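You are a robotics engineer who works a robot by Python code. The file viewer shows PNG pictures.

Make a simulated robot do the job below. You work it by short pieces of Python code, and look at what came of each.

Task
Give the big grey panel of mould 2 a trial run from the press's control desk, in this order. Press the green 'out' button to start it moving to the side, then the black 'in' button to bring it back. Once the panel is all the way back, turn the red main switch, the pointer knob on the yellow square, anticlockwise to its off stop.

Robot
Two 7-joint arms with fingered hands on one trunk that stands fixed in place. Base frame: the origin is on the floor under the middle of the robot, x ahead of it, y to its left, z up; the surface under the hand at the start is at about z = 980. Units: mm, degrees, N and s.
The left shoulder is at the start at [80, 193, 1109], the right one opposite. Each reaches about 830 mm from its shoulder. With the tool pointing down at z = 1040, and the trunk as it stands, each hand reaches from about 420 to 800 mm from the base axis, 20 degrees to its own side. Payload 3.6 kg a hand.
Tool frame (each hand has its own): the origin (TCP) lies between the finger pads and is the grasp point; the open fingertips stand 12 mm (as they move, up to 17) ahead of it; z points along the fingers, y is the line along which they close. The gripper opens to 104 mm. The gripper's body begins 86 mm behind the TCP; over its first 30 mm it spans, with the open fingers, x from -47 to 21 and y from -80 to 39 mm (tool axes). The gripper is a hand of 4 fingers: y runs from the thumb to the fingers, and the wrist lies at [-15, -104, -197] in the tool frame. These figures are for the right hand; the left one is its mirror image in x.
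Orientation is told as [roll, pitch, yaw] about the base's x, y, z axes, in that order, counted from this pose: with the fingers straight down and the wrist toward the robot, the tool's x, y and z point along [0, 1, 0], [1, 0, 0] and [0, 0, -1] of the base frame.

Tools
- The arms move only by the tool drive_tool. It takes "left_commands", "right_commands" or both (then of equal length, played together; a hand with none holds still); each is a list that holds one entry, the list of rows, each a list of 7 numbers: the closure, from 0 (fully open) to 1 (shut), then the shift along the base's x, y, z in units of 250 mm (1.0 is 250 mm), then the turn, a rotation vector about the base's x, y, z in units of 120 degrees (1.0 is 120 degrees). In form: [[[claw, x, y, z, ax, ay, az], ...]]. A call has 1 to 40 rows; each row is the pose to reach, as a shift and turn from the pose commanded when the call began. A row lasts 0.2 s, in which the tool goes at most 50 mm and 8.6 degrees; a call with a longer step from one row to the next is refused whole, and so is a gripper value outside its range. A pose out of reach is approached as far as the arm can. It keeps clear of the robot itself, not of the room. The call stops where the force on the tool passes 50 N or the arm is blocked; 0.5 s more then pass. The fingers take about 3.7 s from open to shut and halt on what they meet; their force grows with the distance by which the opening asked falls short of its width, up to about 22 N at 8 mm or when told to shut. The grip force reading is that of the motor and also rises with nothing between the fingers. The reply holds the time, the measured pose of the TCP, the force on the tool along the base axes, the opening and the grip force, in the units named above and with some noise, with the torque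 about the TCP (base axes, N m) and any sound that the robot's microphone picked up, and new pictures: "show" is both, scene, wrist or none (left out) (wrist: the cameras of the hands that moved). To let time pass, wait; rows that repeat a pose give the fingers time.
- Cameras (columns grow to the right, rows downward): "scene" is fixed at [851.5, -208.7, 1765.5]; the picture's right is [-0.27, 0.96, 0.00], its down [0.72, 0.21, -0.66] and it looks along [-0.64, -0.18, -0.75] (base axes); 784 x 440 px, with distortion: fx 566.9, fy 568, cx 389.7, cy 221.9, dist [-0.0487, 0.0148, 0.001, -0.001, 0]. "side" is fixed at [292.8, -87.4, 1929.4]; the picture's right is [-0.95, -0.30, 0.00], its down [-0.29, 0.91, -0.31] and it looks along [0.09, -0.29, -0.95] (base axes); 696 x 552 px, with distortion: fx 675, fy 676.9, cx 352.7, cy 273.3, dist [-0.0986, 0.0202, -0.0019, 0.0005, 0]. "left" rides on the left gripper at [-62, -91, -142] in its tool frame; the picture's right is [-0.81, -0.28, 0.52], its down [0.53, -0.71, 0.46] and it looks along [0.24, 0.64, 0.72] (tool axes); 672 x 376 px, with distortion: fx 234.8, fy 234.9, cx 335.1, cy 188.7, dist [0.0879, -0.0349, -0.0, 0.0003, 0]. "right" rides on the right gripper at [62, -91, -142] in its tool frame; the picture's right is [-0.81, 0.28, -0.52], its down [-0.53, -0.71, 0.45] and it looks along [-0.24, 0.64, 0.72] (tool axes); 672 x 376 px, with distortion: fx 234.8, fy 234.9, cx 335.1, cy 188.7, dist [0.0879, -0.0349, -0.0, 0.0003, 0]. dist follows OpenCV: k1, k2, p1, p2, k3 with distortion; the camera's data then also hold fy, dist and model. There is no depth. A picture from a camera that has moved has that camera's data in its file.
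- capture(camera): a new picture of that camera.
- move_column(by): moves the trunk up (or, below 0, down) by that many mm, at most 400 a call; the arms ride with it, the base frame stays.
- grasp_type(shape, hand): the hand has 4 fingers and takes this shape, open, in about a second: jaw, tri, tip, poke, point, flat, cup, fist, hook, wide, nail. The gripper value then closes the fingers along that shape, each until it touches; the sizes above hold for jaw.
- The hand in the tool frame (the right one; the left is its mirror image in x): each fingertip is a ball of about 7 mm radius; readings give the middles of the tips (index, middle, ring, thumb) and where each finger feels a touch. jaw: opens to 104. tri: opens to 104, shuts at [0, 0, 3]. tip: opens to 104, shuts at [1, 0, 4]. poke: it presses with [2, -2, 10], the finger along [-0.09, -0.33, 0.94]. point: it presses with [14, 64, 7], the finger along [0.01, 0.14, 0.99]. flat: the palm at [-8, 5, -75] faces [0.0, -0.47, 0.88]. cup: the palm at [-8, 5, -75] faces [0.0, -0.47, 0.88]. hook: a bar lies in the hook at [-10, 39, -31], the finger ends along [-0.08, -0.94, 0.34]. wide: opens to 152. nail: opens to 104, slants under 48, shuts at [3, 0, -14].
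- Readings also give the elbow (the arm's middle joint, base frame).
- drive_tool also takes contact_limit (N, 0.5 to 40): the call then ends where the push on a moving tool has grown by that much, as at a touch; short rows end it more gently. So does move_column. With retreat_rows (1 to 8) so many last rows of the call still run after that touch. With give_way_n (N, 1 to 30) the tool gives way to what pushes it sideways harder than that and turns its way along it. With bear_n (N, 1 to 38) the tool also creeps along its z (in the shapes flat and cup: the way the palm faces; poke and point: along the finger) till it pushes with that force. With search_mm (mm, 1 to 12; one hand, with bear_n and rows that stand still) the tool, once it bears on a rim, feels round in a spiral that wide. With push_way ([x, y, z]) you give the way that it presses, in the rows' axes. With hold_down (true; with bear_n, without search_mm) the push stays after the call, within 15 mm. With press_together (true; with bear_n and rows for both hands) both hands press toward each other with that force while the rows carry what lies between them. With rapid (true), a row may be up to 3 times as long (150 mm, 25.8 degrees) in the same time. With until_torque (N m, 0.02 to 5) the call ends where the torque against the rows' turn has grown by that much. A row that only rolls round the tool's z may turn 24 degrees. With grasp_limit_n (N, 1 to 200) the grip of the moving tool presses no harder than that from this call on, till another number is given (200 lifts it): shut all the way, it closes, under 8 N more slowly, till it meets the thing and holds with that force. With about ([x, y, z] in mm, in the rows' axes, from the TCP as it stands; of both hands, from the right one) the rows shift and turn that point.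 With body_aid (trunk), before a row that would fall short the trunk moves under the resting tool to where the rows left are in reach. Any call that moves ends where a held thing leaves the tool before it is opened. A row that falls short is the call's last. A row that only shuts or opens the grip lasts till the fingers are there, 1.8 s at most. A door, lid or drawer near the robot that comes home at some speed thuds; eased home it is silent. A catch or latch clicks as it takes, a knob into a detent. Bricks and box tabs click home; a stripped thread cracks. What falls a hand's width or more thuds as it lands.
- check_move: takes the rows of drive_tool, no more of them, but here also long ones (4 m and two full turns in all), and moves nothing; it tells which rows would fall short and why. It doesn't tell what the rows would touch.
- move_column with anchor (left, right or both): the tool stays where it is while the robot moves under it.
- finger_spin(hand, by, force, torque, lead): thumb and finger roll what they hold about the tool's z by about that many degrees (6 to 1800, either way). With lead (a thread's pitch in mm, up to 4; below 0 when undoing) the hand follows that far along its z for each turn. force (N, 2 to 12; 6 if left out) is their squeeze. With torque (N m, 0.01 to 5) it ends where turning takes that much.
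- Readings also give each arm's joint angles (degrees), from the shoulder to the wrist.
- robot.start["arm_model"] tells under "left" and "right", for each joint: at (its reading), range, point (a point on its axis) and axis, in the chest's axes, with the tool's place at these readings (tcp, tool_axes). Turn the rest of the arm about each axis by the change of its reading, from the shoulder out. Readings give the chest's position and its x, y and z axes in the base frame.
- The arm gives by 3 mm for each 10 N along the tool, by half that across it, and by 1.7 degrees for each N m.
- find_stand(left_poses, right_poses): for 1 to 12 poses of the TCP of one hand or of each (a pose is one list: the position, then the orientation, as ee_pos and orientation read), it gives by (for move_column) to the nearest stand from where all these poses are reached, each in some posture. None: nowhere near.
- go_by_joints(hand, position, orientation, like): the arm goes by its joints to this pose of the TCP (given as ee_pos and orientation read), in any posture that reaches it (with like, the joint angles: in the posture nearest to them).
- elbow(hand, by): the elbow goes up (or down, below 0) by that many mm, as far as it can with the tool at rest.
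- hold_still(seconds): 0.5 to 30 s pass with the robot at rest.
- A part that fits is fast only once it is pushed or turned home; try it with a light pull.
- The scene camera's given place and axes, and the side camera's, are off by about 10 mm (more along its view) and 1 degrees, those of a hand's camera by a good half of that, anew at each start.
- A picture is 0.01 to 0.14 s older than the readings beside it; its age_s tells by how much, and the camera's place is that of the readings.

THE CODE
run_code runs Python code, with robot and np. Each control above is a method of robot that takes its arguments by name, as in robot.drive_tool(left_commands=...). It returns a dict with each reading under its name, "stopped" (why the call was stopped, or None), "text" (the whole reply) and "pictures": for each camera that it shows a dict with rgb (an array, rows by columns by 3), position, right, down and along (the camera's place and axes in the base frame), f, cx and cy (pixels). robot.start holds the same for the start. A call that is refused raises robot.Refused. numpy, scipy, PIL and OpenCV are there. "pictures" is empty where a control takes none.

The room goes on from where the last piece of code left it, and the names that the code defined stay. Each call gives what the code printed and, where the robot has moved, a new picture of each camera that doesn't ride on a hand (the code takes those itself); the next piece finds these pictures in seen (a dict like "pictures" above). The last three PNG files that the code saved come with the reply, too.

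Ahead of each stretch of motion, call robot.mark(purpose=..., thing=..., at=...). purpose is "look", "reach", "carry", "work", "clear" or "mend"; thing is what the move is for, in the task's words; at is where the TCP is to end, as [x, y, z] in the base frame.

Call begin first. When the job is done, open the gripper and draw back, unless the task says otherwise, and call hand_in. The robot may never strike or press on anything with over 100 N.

Request:
begin()

```text
The code runs in /workdir/runs/start0.
time_s: 0.0
left_ee_pos: [415.3, -64.8, 1264.3]
left_orientation: [0.0, 0.0, 0.0]
left_contact_force: [-0.1, 0.4, 0.4]
left_moment: [0.03, 0.03, -0.02]
left_width: 103.7
left_finger_force: 0.0
left_shape: jaw
left_fingertips: [[-6.4, 57.3, 3.4], [11.3, 58.8, 3.2], [27.7, 60.3, -0.4], [-0.2, -59.5, 2.2]]
left_joint angles: [160.8, 5.8, -65.0, 83.5, 88.8, -115.2, 77.8]
left_elbow: [315.4, 200.1, 1314.1]
right_ee_pos: [417.2, -438.8, 1327.2]
right_orientation: [-0.1, 0.0, -0.1]
right_contact_force: [0.0, -1.0, -0.5]
right_moment: [-0.02, 0.0, -0.01]
right_width: 103.7
right_finger_force: 0.0
right_shape: jaw
right_fingertips: [[5.5, 58.2, 4.1], [-12.0, 59.5, 3.7], [-28.3, 59.2, 0.1], [-0.6, -59.3, 1.7]]
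right_joint angles: [30.2, 129.1, 36.8, 62.9, 120.3, -95.4, -1.0]
right_elbow: [109.7, -422.9, 1319.3]
trunk travel left (down, up): [-341.0, 195.0]
chest position: [63.0, 0.0, 1119.3]
chest axes: [[0.8469, 0.0, -0.5318], [0.0, 1.0, 0.0], [0.5318, 0.0, 0.8469]]
at 0 s; pictures: scene, side
```

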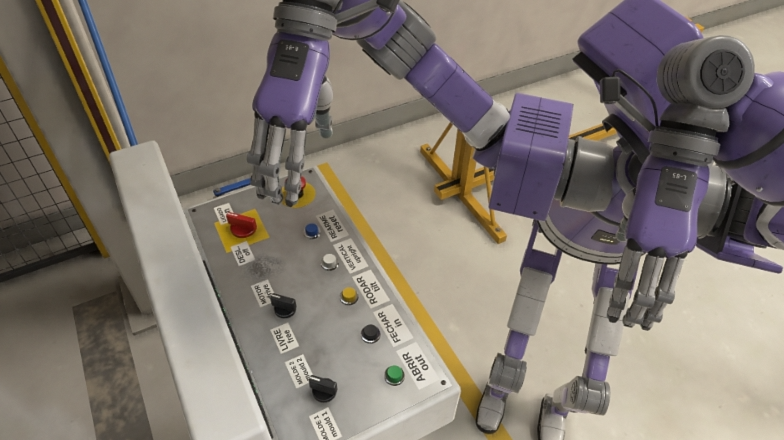

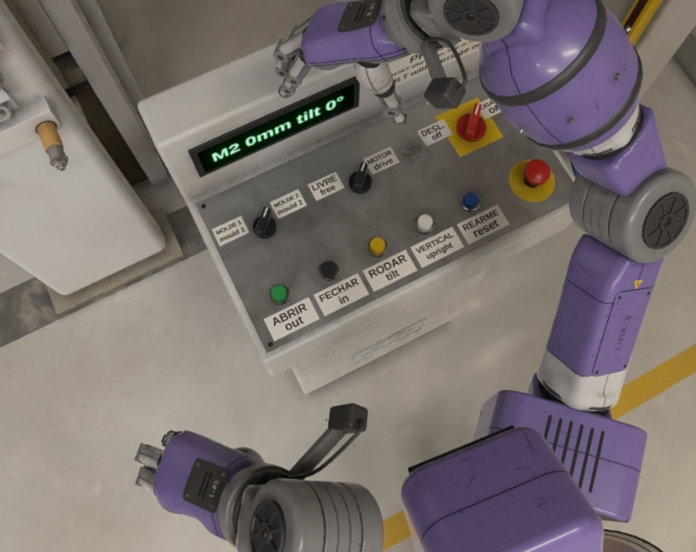

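```python
from PIL import Image
import cv2, json
print(robot.start.keys())
print(robot.start['arm_model'])
P={}
for c in ['scene','side','left','right']:
    r=robot.capture(camera=c)
    P[c]=r['pictures'][c]
    print(c,{k:v for k,v in P[c].items() if k!='rgb'})
def save(p,name,box=None,s=1):
    im=Image.fromarray(np.asarray(p['rgb'] if isinstance(p,dict) else p).astype(np.uint8))
    if box: im=im.crop(box)
    im=im.resize((int(im.width*s),int(im.height*s)),Image.LANCZOS)
    im.save(name)
save(P['side'],'a.png',(130,20,620,400),3)
save(P['right'],'b.png',None,2)
save(P['left'],'c.png',None,2)
```

```text
dict_keys(['stopped', 'text', 'time_s', 'left_ee_pos', 'left_orientation', 'left_contact_force', 'left_moment', 'left_width', 'left_finger_force', 'left_shape', 'left_fingertips', 'left_joint angles', 'left_elbow', 'right_ee_pos', 'right_orientation', 'right_contact_force', 'right_moment', 'right_width', 'right_finger_force', 'right_shape', 'right_fingertips', 'right_joint angles', 'right_elbow', 'trunk travel left (down, up)', 'chest position', 'chest axes', 'pictures', 'arm_model'])
{'left': {'at': [160.76, 5.75, -64.98, 83.51, 88.77, -115.17, 77.85], 'range': [[-66.0, 170.0], [-23.0, 147.0], [-147.0, 147.0], [2.0, 144.0], [-164.0, 164.0], [-115.0, 115.0], [-172.0, 172.0]], 'point': [[20.0, 124.6, 0.0], [20.0, 192.6, 0.0], [50.7, 202.0, 87.9], [111.5, 197.6, 299.6], [91.8, 121.9, 356.5], [27.2, -51.3, 421.1], [78.6, -51.3, 401.5]], 'axis': [[0.0, -1.0, 0.0], [-0.9441, 0.0, 0.3296], [-0.3279, -0.1002, -0.9394], [0.8695, -0.4208, -0.2586], [0.3299, 0.8845, -0.3299], [-0.3489, -0.2105, -0.9132], [-0.9342, 0.0007, 0.3567]], 'slides': [False, False, False, False, False, False, False], 'tcp': [220.5, -66.4, 309.5], 'tool_axes': [[0.0006, 1.0, -0.0002], [0.8471, -0.0004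, 0.5314], [0.5314, -0.0005, -0.8471]]}, 'right': {'at': [30.15, 129.15, 36.77, 62.89, 120.26, -95.44, -1.0], 'range': [[-66.0, 170.0], [-23.0, 147.0], [-147.0, 147.0], [2.0, 144.0], [-164.0, 164.0], [-115.0, 115.0], [-172.0, 172.0]], 'point': [[20.0, -124.6, 0.0], [20.0, -192.6, 0.0], [-9.7, -265.2, 51.1], [-65.5, -423.6, 193.7], [-55.5, -450.3, 286.1], [-3.7, -453.6, 474.9], [47.7, -453.7, 455.4]], 'axis': [[0.0, -1.0, 0.0], [-0.8647, 0.0, -0.5023], [-0.3171, -0.7756, 0.5459], [-0.8297, 0.5057, 0.2365], [0.2644, -0.0171, 0.9643], [-0.0065, -0.9999, -0.0159], [0.9349, -0.0005, -0.3548]], 'slides': [False, False, False, False, False, False, False], 'tcp': [189.8, -438.7, 363.7], 'tool_axes': [[0.0003, 1.0, -0.0005], [0.846, 0.0, 0.5332], [0.5332, -0.0006, -0.846]]}}
scene {'position': array([ 851.5, -208.7, 1765.5]), 'right': array([-0.2748,  0.9615,  0.    ]), 'down': array([ 0.721 ,  0.2061, -0.6615]), 'along': array([-0.6361, -0.1818, -0.7499]), 'f': 566.9, 'cx': 389.7, 'cy': 221.9, 'fy': 568.0, 'dist': array([-0.0487,  0.0148,  0.001 , -0.001 ,  0.    ]), 'model': 'radial', 'age_s': 0.051}
side {'position': array([ 292.8,  -87.4, 1929.4]), 'right': array([-0.953 , -0.3031,  0.    ]), 'down': array([-0.2882,  0.9064, -0.3088]), 'along': array([ 0.0936, -0.2943, -0.9511]), 'f': 675.0, 'cx': 352.7, 'cy': 273.3, 'fy': 676.9, 'dist': array([-0.0986,  0.0202, -0.0019,  0.0005,  0.    ]), 'model': 'radial', 'age_s': 0.073}
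left {'position': array([ 324.6, -128.4, 1405.9]), 'right': array([-0.275 , -0.8102, -0.5176]), 'down': array([-0.7134,  0.5329, -0.4551]), 'along': array([ 0.6445,  0.2441, -0.7245]), 'f': 234.8, 'cx': 335.1, 'cy': 188.7, 'fy': 234.9, 'dist': array([ 0.0879, -0.0349, -0.    ,  0.0003,  0.    ]), 'model': 'radial', 'age_s': 0.02}
right {'position': array([ 326.4, -376.1, 1468.6]), 'right': array([ 0.2737, -0.8099,  0.5188]), 'down': array([-0.7129, -0.5329, -0.4559]), 'along': array([ 0.6457, -0.2451, -0.7232]), 'f': 234.8, 'cx': 335.1, 'cy': 188.7, 'fy': 234.9, 'dist': array([ 0.0879, -0.0349, -0.    ,  0.0003,  0.    ]), 'model': 'radial', 'age_s': 0.025}
at 0 s; pictures: a.png, b.png, c.png
```

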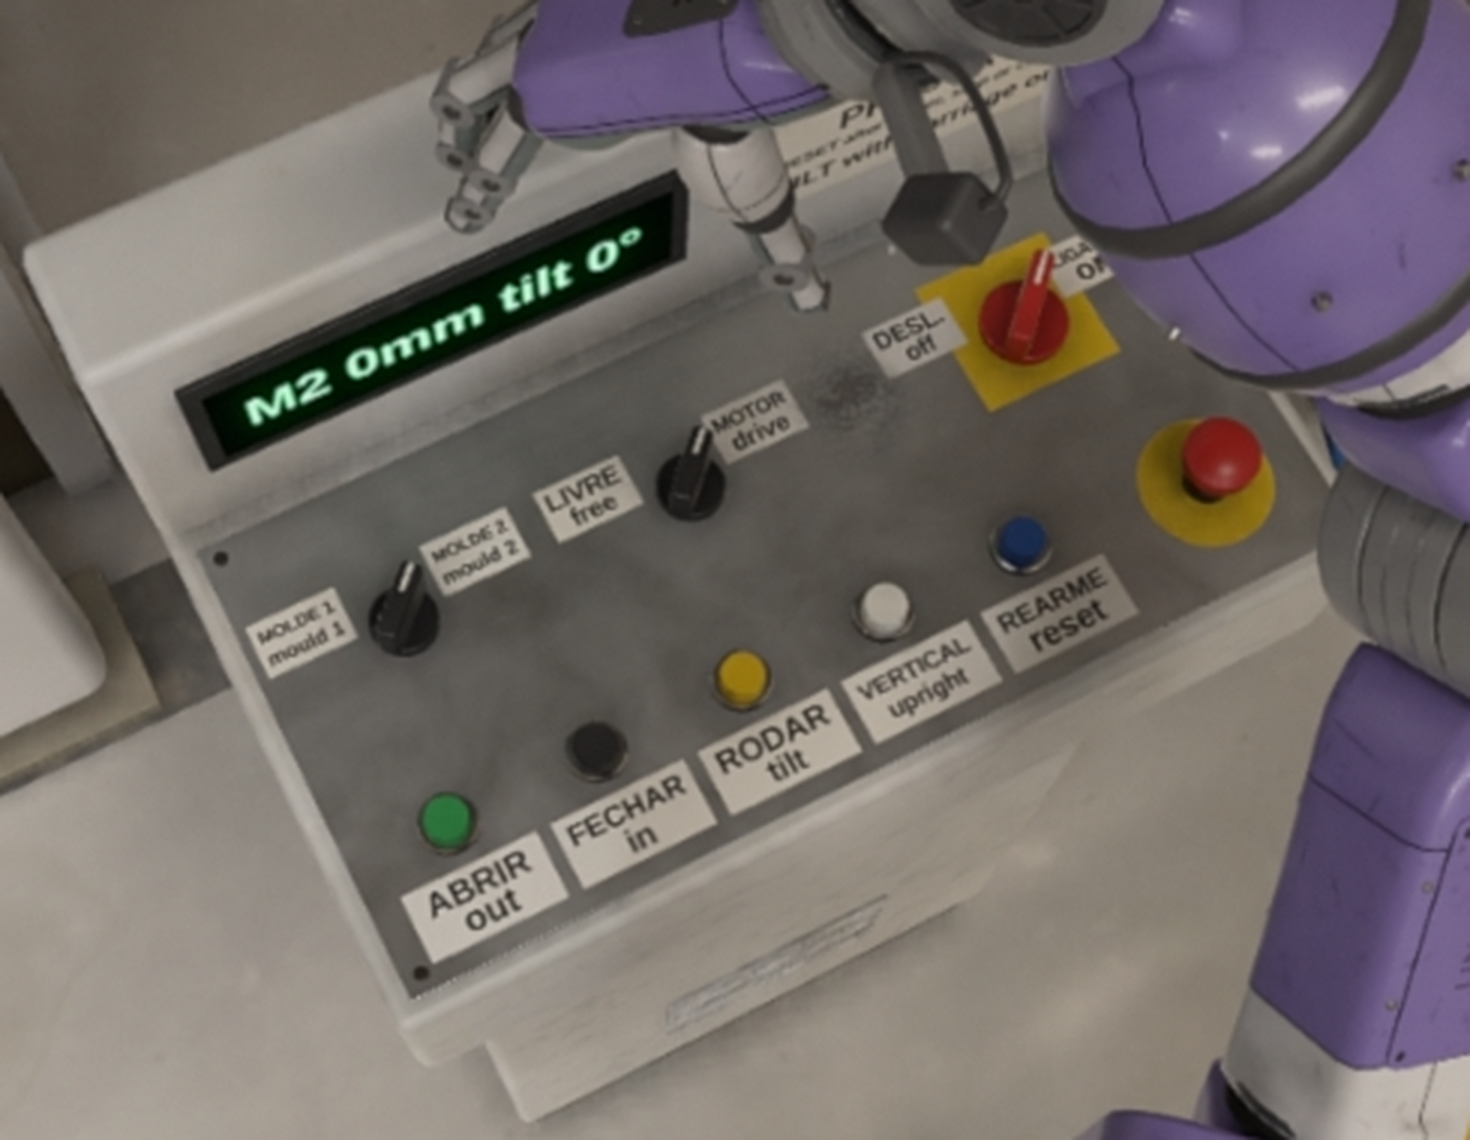

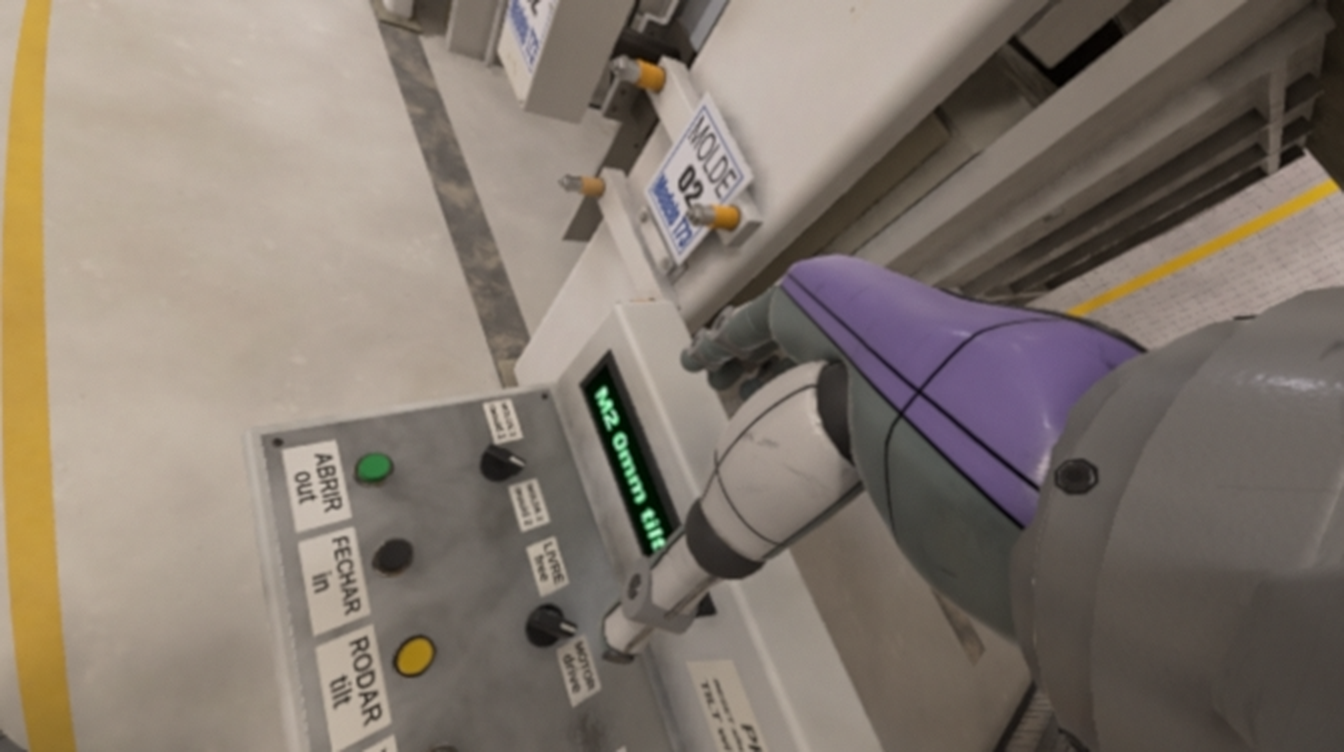

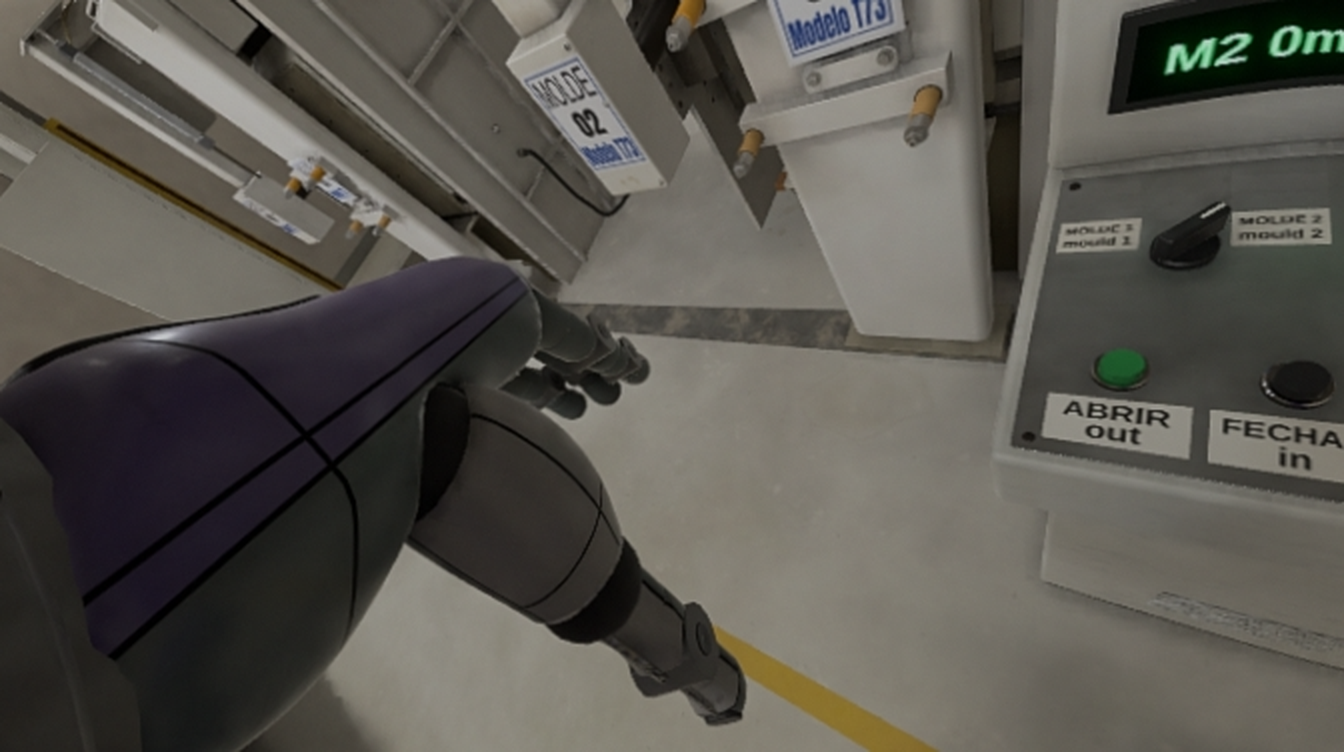

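```python
save(P['scene'],'a.png',(170,150,470,440),4)
save(P['side'],'b.png',(380,20,600,220),6)
save(P['right'],'c.png',(110,170,420,376),4)
```

```text
at 0 s; pictures: a.png, b.png, c.png
```

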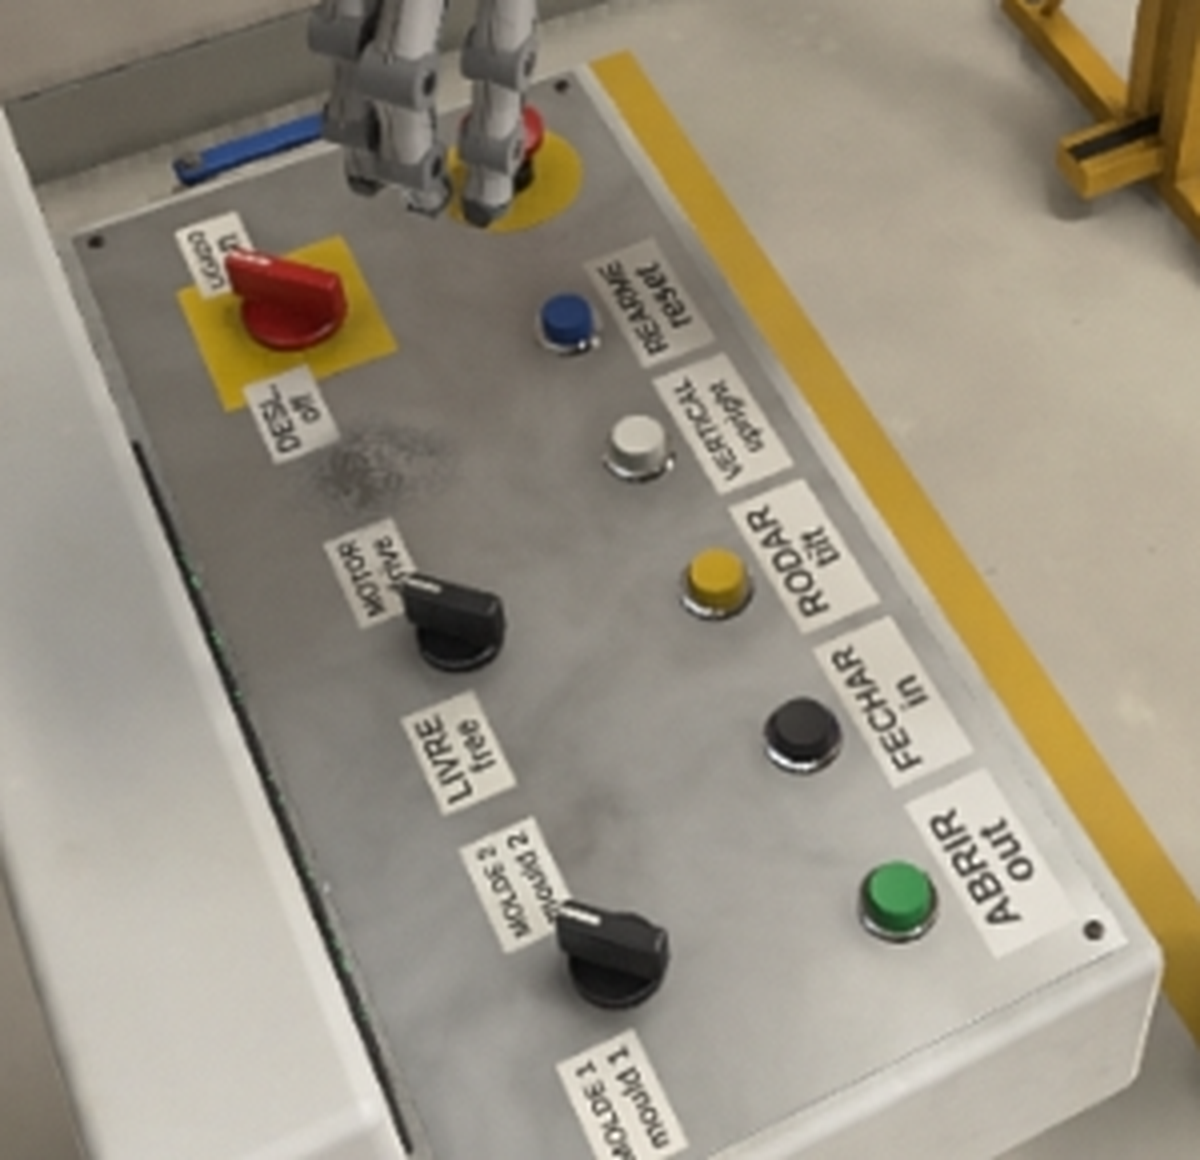

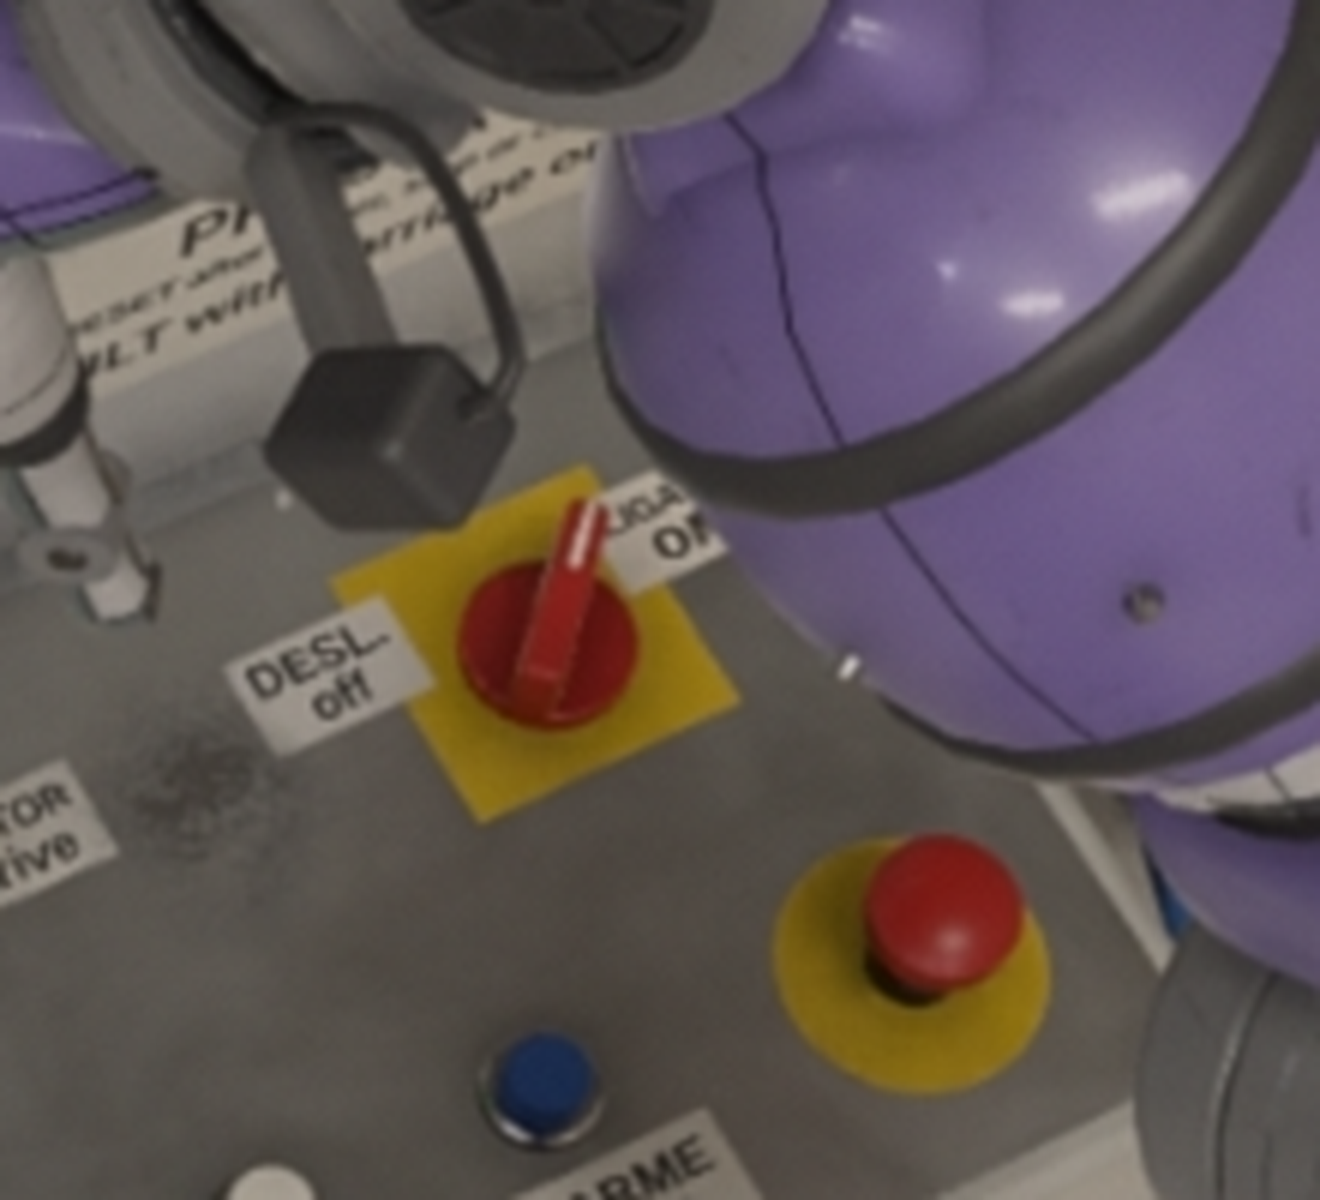

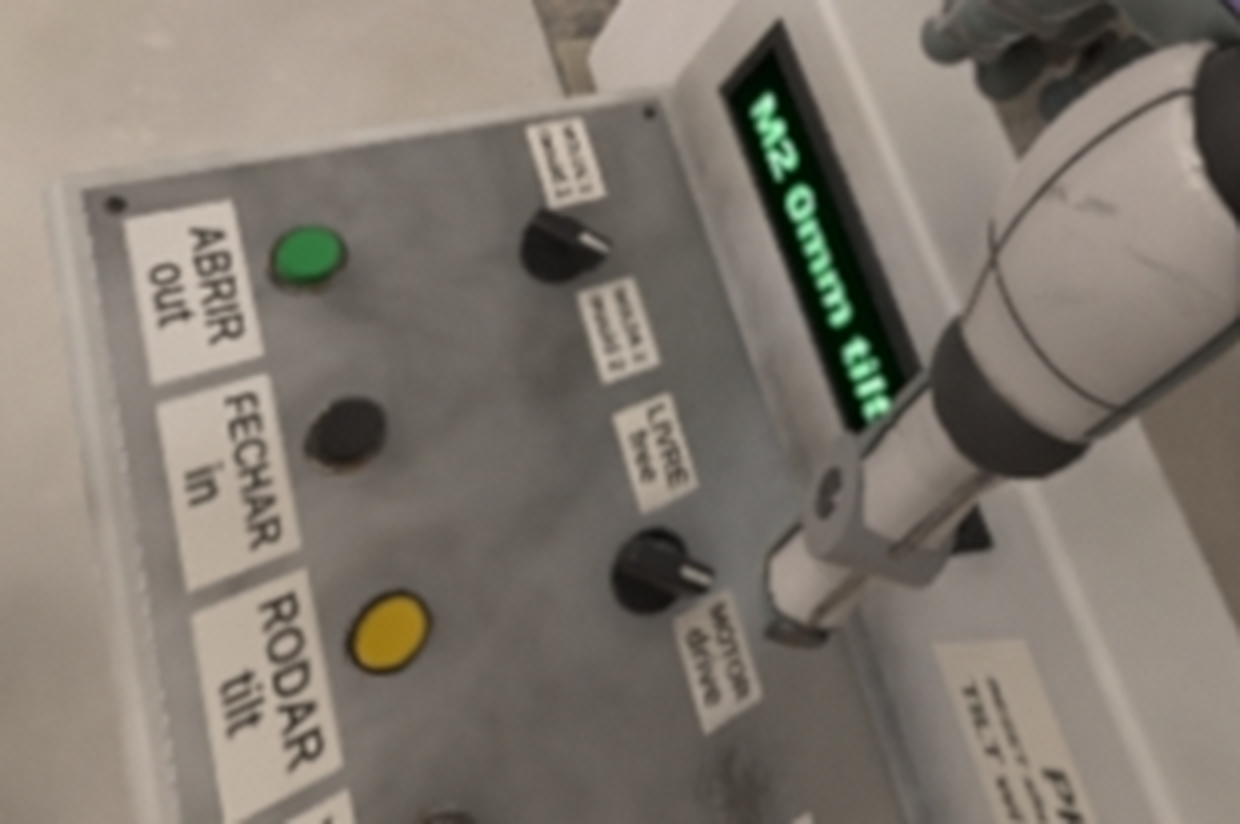

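```python
from scipy.spatial.transform import Rotation as Rot
from scipy.optimize import least_squares
np.set_printoptions(precision=2,suppress=True,linewidth=150)
def KD(p): return np.array([[p['f'],0,p['cx']],[0,p['fy'],p['cy']],[0,0,1.]]),np.array(p['dist'],float)
def Rc(p): return np.array([p['right'],p['down'],p['along']],float).T
def ray(p,uv):
    K,D=KD(p); n=cv2.undistortPointsIter(np.array([[uv]],float),K,D,None,None,(3,100,1e-9))[0,0]
    d=Rc(p)@np.array([n[0],n[1],1]); return np.array(p['position'],float),d/np.linalg.norm(d)
def proj(p,X):
    K,D=KD(p); Xc=(np.atleast_2d(X)-p['position'])@Rc(p)
    return cv2.projectPoints(Xc.astype(float),np.zeros(3),np.zeros(3),K,D)[0][:,0]
def tri(obs):
    A=np.zeros((3,3));b=np.zeros(3);rs=[]
    for p,uv in obs:
        o,d=ray(p,uv);M=np.eye(3)-np.outer(d,d);A+=M;b+=M@o;rs.append((o,M))
    X=np.linalg.solve(A,b);return X,np.array([np.linalg.norm(M@(X-o)) for o,M in rs])
def cv(x,y,x0,y0,s): return (x0+x/s-.5,y0+y/s-.5)
sc=lambda x,y:cv(x,y,170,150,4); sd=lambda x,y:cv(x,y,130,20,3); sd2=lambda x,y:cv(x,y,380,20,6)
rt=lambda x,y:cv(x,y,110,170,4); lf=lambda x,y:cv(x,y,0,0,2)
O={
'green':{'scene':sc(899,890),'side':sd(447,818),'right':rt(308,253),'left':lf(1123,365)},
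'black':{'scene':sc(803,723),'side':sd(597,745),'right':rt(350,429),'left':lf(1302,379)},
'yellow':{'scene':sc(717,572),'side':sd(743,674),'right':rt(390,632)},
'white':{'scene':sc(638,437),'side':sd(885,604)},
'blue':{'scene':sc(567,313),'side':sd(1023,538)},
'screwFL':{'scene':sc(1093,930),'side':sd(421,973),'right':rt(115,204),'left':lf(1028,437)},
'screwBL':{'side':sd(221,558),'right':rt(650,112),'left':lf(1075,187)},
'ysqFL':{'scene':sc(399,351),'side':sd2(482,825)},
'ysqFR':{'scene':sc(341,236),'side':sd2(741,700)},
'ysqBL':{'scene':sc(226,411),'side':sd2(328,580)},
'ysqBR':{'scene':sc(177,292),'side':sd2(585,464)},
'redmark':{'scene':sc(249,259),'side':sd2(585,535)},
'm2mark':{'scene':sc(580,914),'side':sd(407,577),'right':rt(594,244),'left':lf(1213,210)},
'drmark':{'scene':sc(422,584),'side':sd(701,441),'right':rt(697,575)},
'abrirFL':{'scene':sc(1073,921),'side':sd(433,963),'right':rt(123,216),'left':lf(1041,439)},
'abrirBL':{'scene':sc(994,958),'side':sd(401,897),'right':rt(231,200),'left':lf(1048,393)},
'abrirBR':{'scene':sc(904,804),'side':sd(537,832),'right':rt(264,355),'left':lf(1192,407)},
'abrirFR':{'scene':sc(982,768),'side':sd(569,895),'right':rt(154,385),'left':lf(1190,459)},
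'fechBL':{'scene':sc(895,788),'side':sd(551,824),'right':rt(268,374),'left':lf(1210,409)},
'fechFL':{'scene':sc(973,754),'side':sd(585,888),'right':rt(157,404),'left':lf(1208,461)},
'fechBR':{'scene':sc(813,648),'side':sd(684,759),'right':rt(301,549)},
'fechFR':{'scene':sc(888,615),'side':sd(718,822),'right':rt(189,592)},
'livreFL':{'scene':sc(517,785),'side':sd(558,543),'right':rt(613,414)},
'livreBL':{'scene':sc(446,815),'side':sd(533,492),'right':rt(666,392)},
'livreBR':{'scene':sc(401,718),'side':sd(619,456),'right':rt(697,488)},
'livreFR':{'scene':sc(471,690),'side':sd(643,504),'right':rt(645,513)},
'offFL':{'scene':sc(340,438),'side':sd2(279,758)},
'offBL':{'scene':sc(277,464),'side':sd2(222,666)},
'rearBL':{'scene':sc(647,372),'side':sd(981,612)},
'rearFL':{'scene':sc(716,345),'side':sd(1017,672)},
'rearFR':{'scene':sc(651,238),'side':sd(1139,612)},
}
X0={}
for k,o in O.items():
    X,e=tri([(P[c],uv) for c,uv in o.items()]);X0[k]=X;print(k,X,e)
```

```text
green [ 474.99 -311.71  987.66] [2.62 7.95 2.13 5.18]
black [ 417.98 -368.06  989.89] [4.   7.75 2.11 5.76]
yellow [ 363.64 -422.7   998.02] [5.78 6.23 1.02]
white [ 308.01 -478.05  999.6 ] [6.83 6.83]
blue [ 251.57 -532.47 1000.86] [7.15 7.15]
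screwFL [ 463.81 -238.47  972.78] [1.78 8.07 1.66 6.07]
screwBL [ 635.21 -408.59  976.25] [8.51 5.74 3.06]
ysqFL [ 284.34 -601.57  989.5 ] [7.16 7.16]
ysqFR [ 228.67 -655.94  991.96] [7.77 7.77]
ysqBL [ 341.01 -656.62  995.23] [6.29 6.29]
ysqBR [ 284.92 -710.18  996.48] [7.18 7.18]
redmark [ 280.14 -669.57 1026.08] [7.27 7.27]
m2mark [ 529.39 -414.21 1015.26] [2.01 7.95 3.14 3.27]
drmark [ 417.61 -523.5  1024.16] [4.18 6.81 2.77]
abrirFL [ 460.53 -245.01  970.47] [0.8  8.17 3.38 7.37]
abrirBL [ 485.6  -270.79  973.93] [1.22 7.92 1.96 5.56]
abrirBR [ 433.81 -321.89  975.94] [3.38 7.01 1.37 4.88]
abrirFR [ 408.48 -296.93  973.75] [3.49 7.52 1.92 6.28]
fechBL [ 428.17 -327.61  976.04] [3.85 7.37 1.05 5.  ]
fechFL [ 402.92 -302.47  973.64] [4.12 7.28 2.04 5.82]
fechBR [ 378.85 -377.58  982.94] [5.77 5.76 1.36]
fechFR [ 354.16 -352.86  980.96] [5.59 5.42 0.79]
livreFL [ 472.58 -465.4   988.32] [3.5  6.3  3.57]
livreBL [ 492.83 -485.64  990.59] [3.41 7.94 5.35]
livreBR [ 458.61 -519.26  990.28] [3.22 6.84 4.07]
livreFR [ 438.98 -498.84  989.64] [3.94 5.72 2.2 ]
offFL [ 339.43 -603.34  992.95] [6.17 6.17]
offBL [ 360.73 -623.06  994.84] [6.74 6.74]
rearBL [ 261.2  -493.4   984.61] [8.32 8.32]
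rearFL [ 235.65 -469.44  981.59] [8.01 8.01]
rearFR [ 184.92 -518.21  985.42] [7.6 7.6]
at 0 s; pictures: none, as the robot has not moved
```

```python
flat=[k for k in O if k[:4] in('scre','ysqF','ysqB','abri','fech','livr','offF','offB','rear')]
btn=['green','black','yellow','white','blue']
cams=['scene','side','left','right']
def corr(p,c):
    q=dict(p);R=Rc(p);R2=R@Rot.from_rotvec(np.radians(c[3:])).as_matrix()
    q['position']=np.array(p['position'])+R@c[:3];q['right'],q['down'],q['along']=R2.T;return q
OBS=[(k,c,P[c],uv) for k,o in O.items() for c,uv in o.items()]
KNOWN=[]
def BA(OBS,X0,level=True,verbose=True):
    keys=list(dict.fromkeys(o[0] for o in OBS))
    def un(v): return {c:v[6*i:6*i+6] for i,c in enumerate(cams)},{k:v[24+3*i:27+3*i] for i,k in enumerate(keys)},v[-4:]
    def f(v):
        C,X,pl=un(v);r=[]
        for k,c,p,uv in OBS: r+=list((proj(corr(p,C[c]),X[k])[0]-uv)/0.5)
        for Xk,c,p,uv,s in KNOWN: r+=list((proj(corr(p,C[c]),np.array(Xk))[0]-uv)/s)
        for c in cams:
            s=np.array([6,6,10,.6,.6,.6])*(1 if c in('scene','side') else .55);r+=list(C[c]/s)
        for k in keys:
            h=X[k][2]-pl[0]-pl[2]*(X[k][0]-400)-pl[3]*(X[k][1]+450)
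            if k in flat: r.append(h/0.5)
            if k in btn: r.append((h-pl[1])/0.3)
        r.append((pl[0]-980)/6)
        r+=list(pl[2:]/(0.001 if level else 1))
        return np.array(r)
    v0=np.r_[np.zeros(24),np.concatenate([X0[k] for k in keys]),980,12,0,0]
    s=least_squares(f,v0,x_scale='jac');C,X,pl=un(s.x)
    cov=np.linalg.inv(s.jac.T@s.jac);sg=un(np.sqrt(np.diag(cov)))
    if verbose:
        print('cost',s.cost,len(s.fun),'plane',pl[:2],np.degrees(pl[2:]))
        for c in cams:print(c,C[c])
        for k in keys:print(k,X[k],sg[1][k])
        rr=s.fun[:2*len(OBS)].reshape(-1,2)*.5
        for o,e in zip(OBS,rr):
            if np.linalg.norm(e)>1: print('res',o[0],o[1],e)
        print(s.fun[2*len(OBS):2*len(OBS)+2*len(KNOWN)])
    return C,X,pl
C,X,pl=BA(OBS,X0,False,False);print(pl[:2],np.degrees(pl[2:]))
C,X,pl=BA(OBS,X0)
R0=np.array([[0,1,0],[1,0,0],[0,0,-1.]]).T
def Rtool(o): return Rot.from_euler('xyz',o,degrees=True).as_matrix()@R0
def tips(r,h): return np.array(r[h+'_ee_pos'])+np.array(r[h+'_fingertips'])@Rtool(r[h+'_orientation']).T
def over(p,pts,name,box,s,rad=7):
    im=Image.fromarray(np.asarray(p['rgb']).astype(np.uint8)).crop(box);im=np.array(im.resize((im.width*s,im.height*s),Image.LANCZOS))
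    for Xp in pts:
        d=(Xp-p['position'])@p['along']
        if d<10: continue
        u,v=proj(p,Xp)[0];c=(int((u+.5-box[0])*s),int((v+.5-box[1])*s))
        if abs(c[0])<1e4 and abs(c[1])<1e4:
            cv2.circle(im,c,max(1,int(rad*p['f']/d*s)),(0,255,255),1);cv2.circle(im,c,2,(255,0,255),-1)
    Image.fromarray(im).save(name)
T=np.r_[tips(robot.start,'left'),tips(robot.start,'right')]
over(corr(P['scene'],C['scene']),T,'a.png',(230,90,690,350),3)
over(corr(P['side'],C['side']),T,'b.png',(110,20,440,510),3)
over(corr(P['right'],C['right']),T[4:],'c.png',(260,130,460,360),5)
```

```text
[978.17  12.62] [ 0.61 -0.08]
cost 38.87894863600056 237 plane [979.36  12.47] [ 0.01 -0.  ]
scene [-0.49  0.63 -6.89  0.52 -0.22 -1.94]
side [-0.27  4.95  4.82 -0.37  0.25 -0.58]
left [ 3.17 -1.76  5.89  0.11  0.11  0.29]
right [ -0.37  -0.83 -11.16  -0.16   0.16   0.1 ]
green [ 469.68 -307.12  991.82] [3.18 2.73 4.42]
black [ 413.72 -363.94  991.79] [3.11 2.91 4.42]
yellow [ 356.97 -421.11  991.85] [3.14 3.15 4.43]
white [ 301.33 -478.37  991.84] [3.31 3.53 4.44]
blue [ 245.16 -534.92  991.83] [3.52 3.92 4.44]
screwFL [ 457.83 -234.23  979.54] [3.16 2.68 4.5 ]
screwBL [ 628.29 -402.58  979.47] [3.99 3.22 4.51]
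ysqFL [ 279.35 -604.32  979.22] [3.56 4.39 4.52]
ysqFR [ 223.39 -661.78  979.29] [3.83 4.87 4.53]
ysqBL [ 336.79 -661.48  979.37] [3.56 4.79 4.52]
ysqBR [ 280.55 -717.9   979.37] [3.77 5.28 4.53]
redmark [ 275.68 -676.05 1011.37] [3.66 4.96 4.67]
m2mark [ 525.84 -410.17 1014.02] [3.38 3.07 4.3 ]
drmark [ 413.12 -524.84 1012.94] [3.23 3.71 4.44]
abrirFL [ 454.4  -240.68  979.03] [3.15 2.68 4.5 ]
abrirBL [ 479.81 -266.11  979.44] [3.22 2.7  4.49]
abrirBR [ 429.03 -317.52  979.49] [3.12 2.78 4.5 ]
abrirFR [ 403.41 -292.73  979.35] [3.08 2.72 4.5 ]
fechBL [ 423.48 -323.26  979.47] [3.12 2.79 4.5 ]
fechFL [ 397.97 -298.28  979.32] [3.08 2.73 4.5 ]
fechBR [ 372.03 -374.62  979.39] [3.12 2.97 4.5 ]
fechFR [ 347.   -349.69  979.37] [3.12 2.88 4.51]
livreFL [ 468.14 -463.66  979.4 ] [3.32 3.39 4.5 ]
livreBL [ 489.11 -484.88  979.55] [3.39 3.52 4.5 ]
livreBR [ 454.64 -519.45  979.33] [3.35 3.73 4.5 ]
livreFR [ 434.35 -498.46  979.38] [3.29 3.6  4.5 ]
offFL [ 334.51 -606.38  979.37] [3.47 4.38 4.51]
offBL [ 356.17 -626.86  979.42] [3.49 4.52 4.51]
rearBL [ 254.85 -494.    979.25] [3.47 3.68 4.52]
rearFL [ 229.42 -469.35  979.16] [3.52 3.56 4.52]
rearFR [ 178.29 -520.62  979.33] [3.79 3.92 4.53]
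res abrirFL scene [ 1.15 -0.47]
res abrirFL left [-0.01 -1.19]
[]
at 0 s; pictures: a.png, b.png, c.png
```

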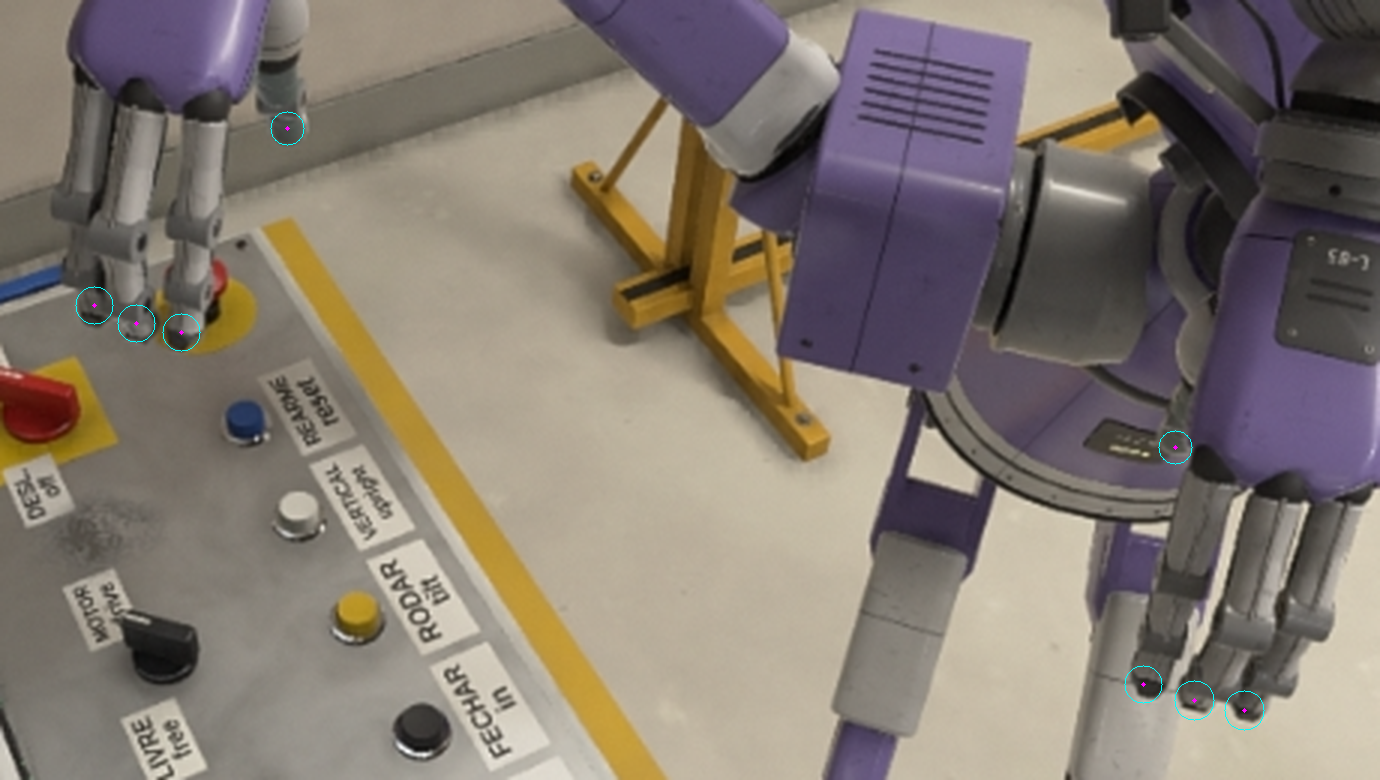

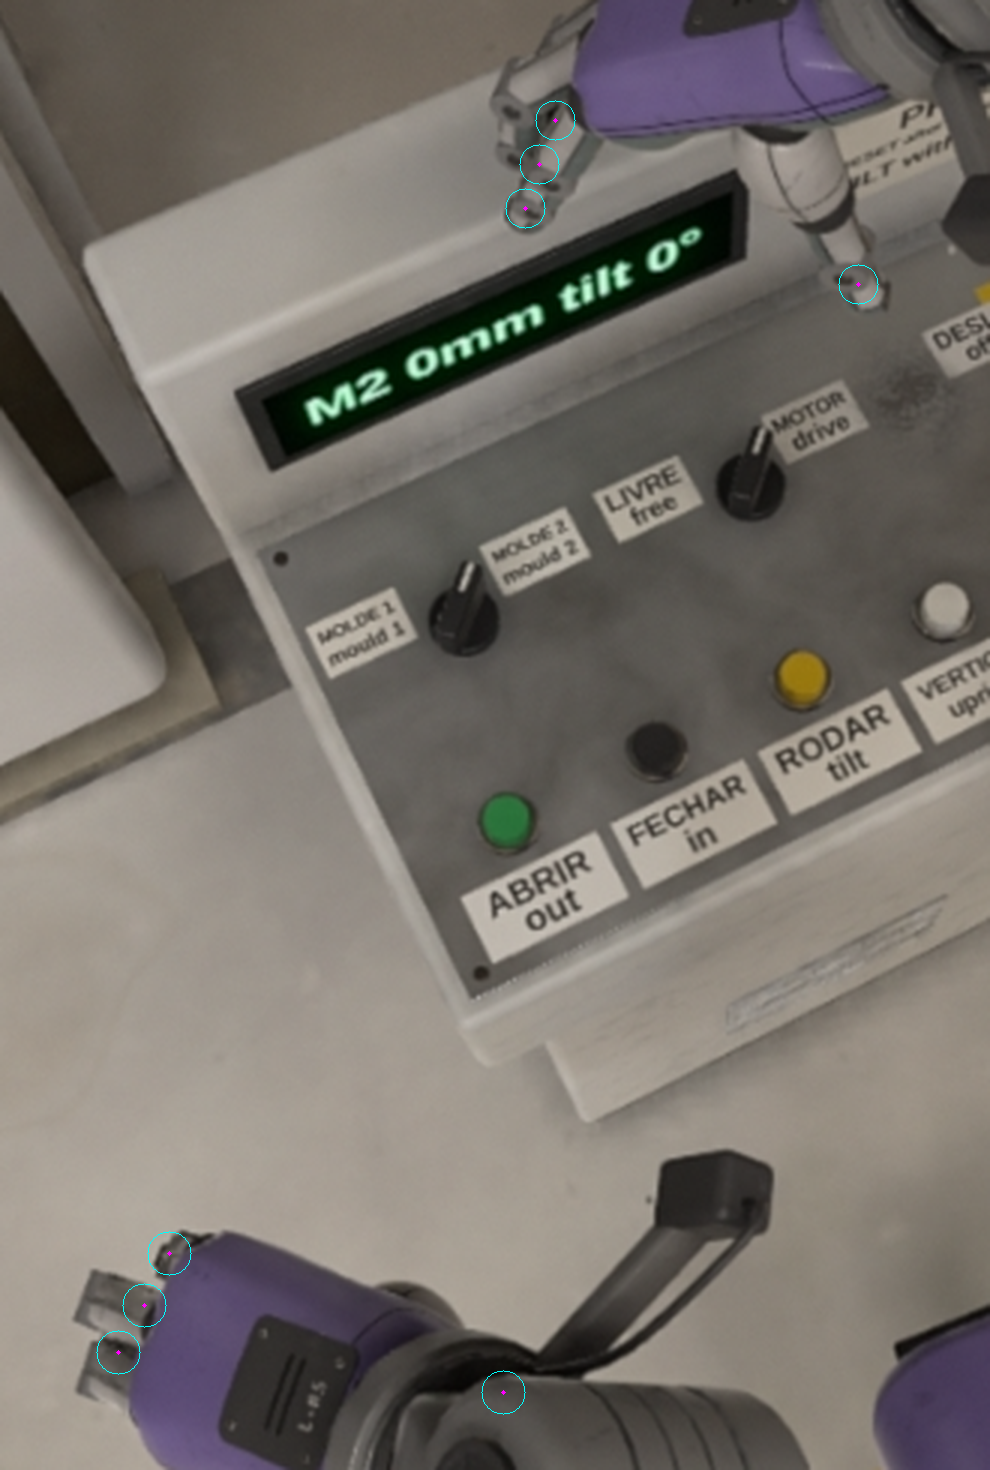

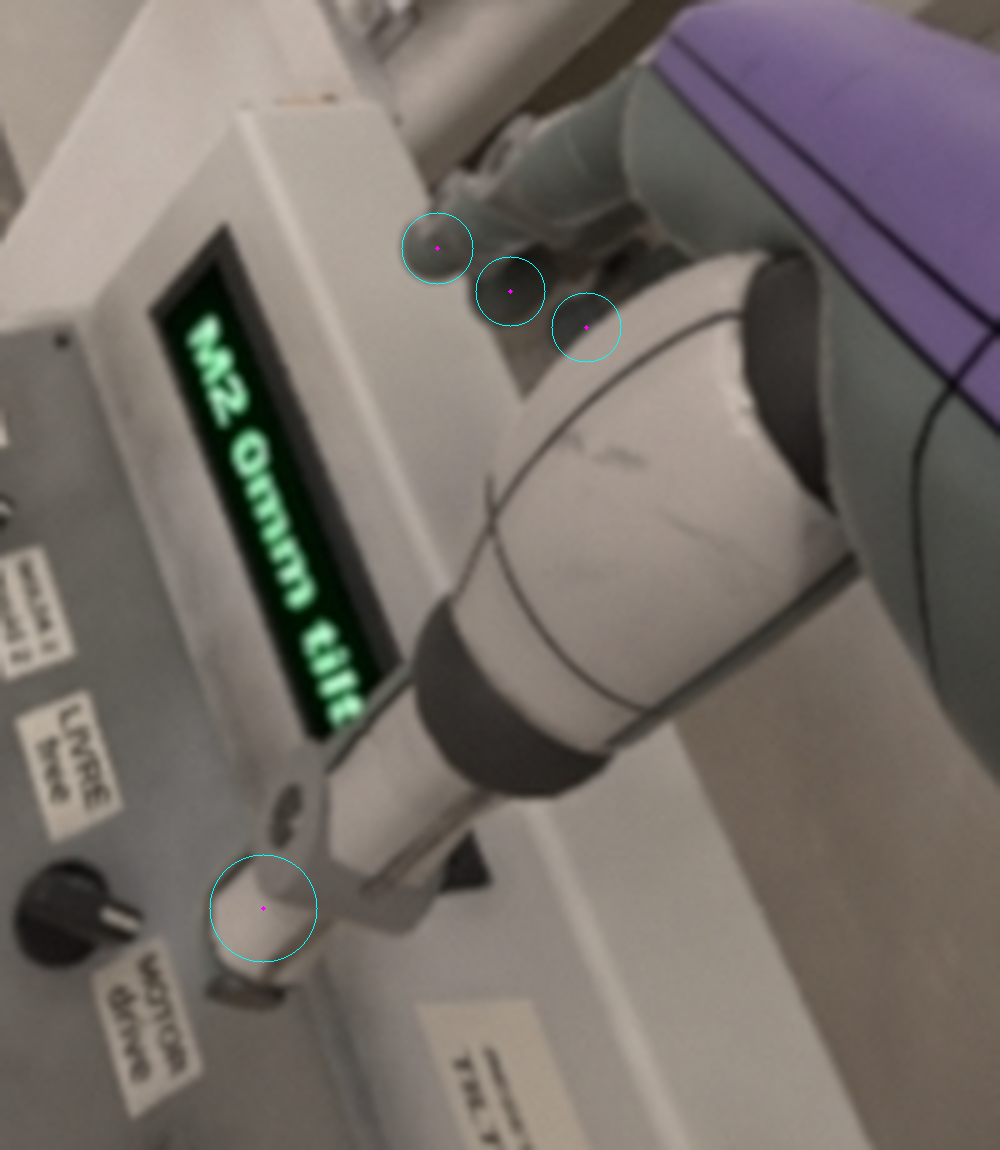

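```python
Q={c:corr(P[c],C[c]) for c in cams}
def onz(p,uv,z):
    o,d=ray(p,uv);return o+d*(z-o[2])/d[2]
def rect(p,cx,cy,z,half=55,s=6):
    # picture: up = +x, left = +y
    n=int(2*half*s);g=(np.arange(n)+.5)/s-half
    YY,XX=np.meshgrid(cy-g,cx-g)
    uv=proj(p,np.c_[XX.ravel(),YY.ravel(),np.full(n*n,z)]).astype(np.float32)
    im=cv2.remap(np.asarray(p['rgb']).astype(np.uint8),uv[:,0].reshape(n,n),uv[:,1].reshape(n,n),cv2.INTER_CUBIC)
    for k in range(-5,6):
        for j in range(-5,6):
            cv2.circle(im,(int(n/2+k*10*s),int(n/2+j*10*s)),3 if k==j==0 else 1,(0,255,255),-1)
    return im
K0=np.mean([X[k] for k in X if k.startswith('ysq')],0);print(K0)
im=np.vstack([np.hstack([rect(Q[c],K0[0],K0[1],z,50,5) for z in (988,1006,1014)]) for c in('scene','side')])
Image.fromarray(im).save('a.png')
U=(X['blue']-X['green']);U[2]=0;U/=np.linalg.norm(U);V=np.array([-U[1],U[0],0]);print(U,V,np.degrees(np.arctan2(V[1],V[0])))
def uvz(p): d=p-K0;return np.array([d@U,d@V,p[2]])
for n,o in {'dispTL':{'side':sd(175,392),'right':rt(779,20),'left':lf(1122,14)},'dispBL':{'side':sd(213,470),'right':rt(722,91),'left':lf(1110,114)},
 'boardTL':{'side':sd(88,378),'right':lf(617,307)},'boardTLb':{'side':sd(27,252),'right':lf(670,301)}}.items():
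    Xp,e=tri([(Q[c],uv) for c,uv in o.items()]);print(n,Xp,e,uvz(Xp))
for k in ['green','black','screwFL','screwBL','m2mark','drmark','redmark']:print(k,uvz(X[k]))
print('estop',onz(Q['side'],sd2(912,965),980))
```

```text
[ 280.02 -661.37  979.31]
[-0.7  -0.71  0.  ] [ 0.71 -0.7   0.  ] -44.5842315823798
dispTL [ 630.65 -425.1  1114.29] [0.2  1.07 1.06] [-414.4    83.87 1114.29]
dispBL [ 630.39 -426.35 1034.26] [0.66 0.55 0.54] [-413.33   84.57 1034.26]
boardTL [ 657.88 -407.92 1142.4 ] [0.13 0.13] [-445.76   91.21 1142.4 ]
boardTLb [ 706.58 -454.28 1147.4 ] [0.85 0.85] [-446.92  158.44 1147.4 ]
green [-385.44 -113.59  991.82]
black [-305.69 -113.56  991.79]
screwFL [-429.03 -173.19  979.54]
screwBL [-428.79   66.38  979.47]
m2mark [-351.46   -1.25 1014.02]
drmark [-190.67   -1.05 1012.94]
redmark [  13.5     7.22 1011.37]
estop [ 162.41 -600.92  980.  ]
at 0 s; pictures: a.png
```

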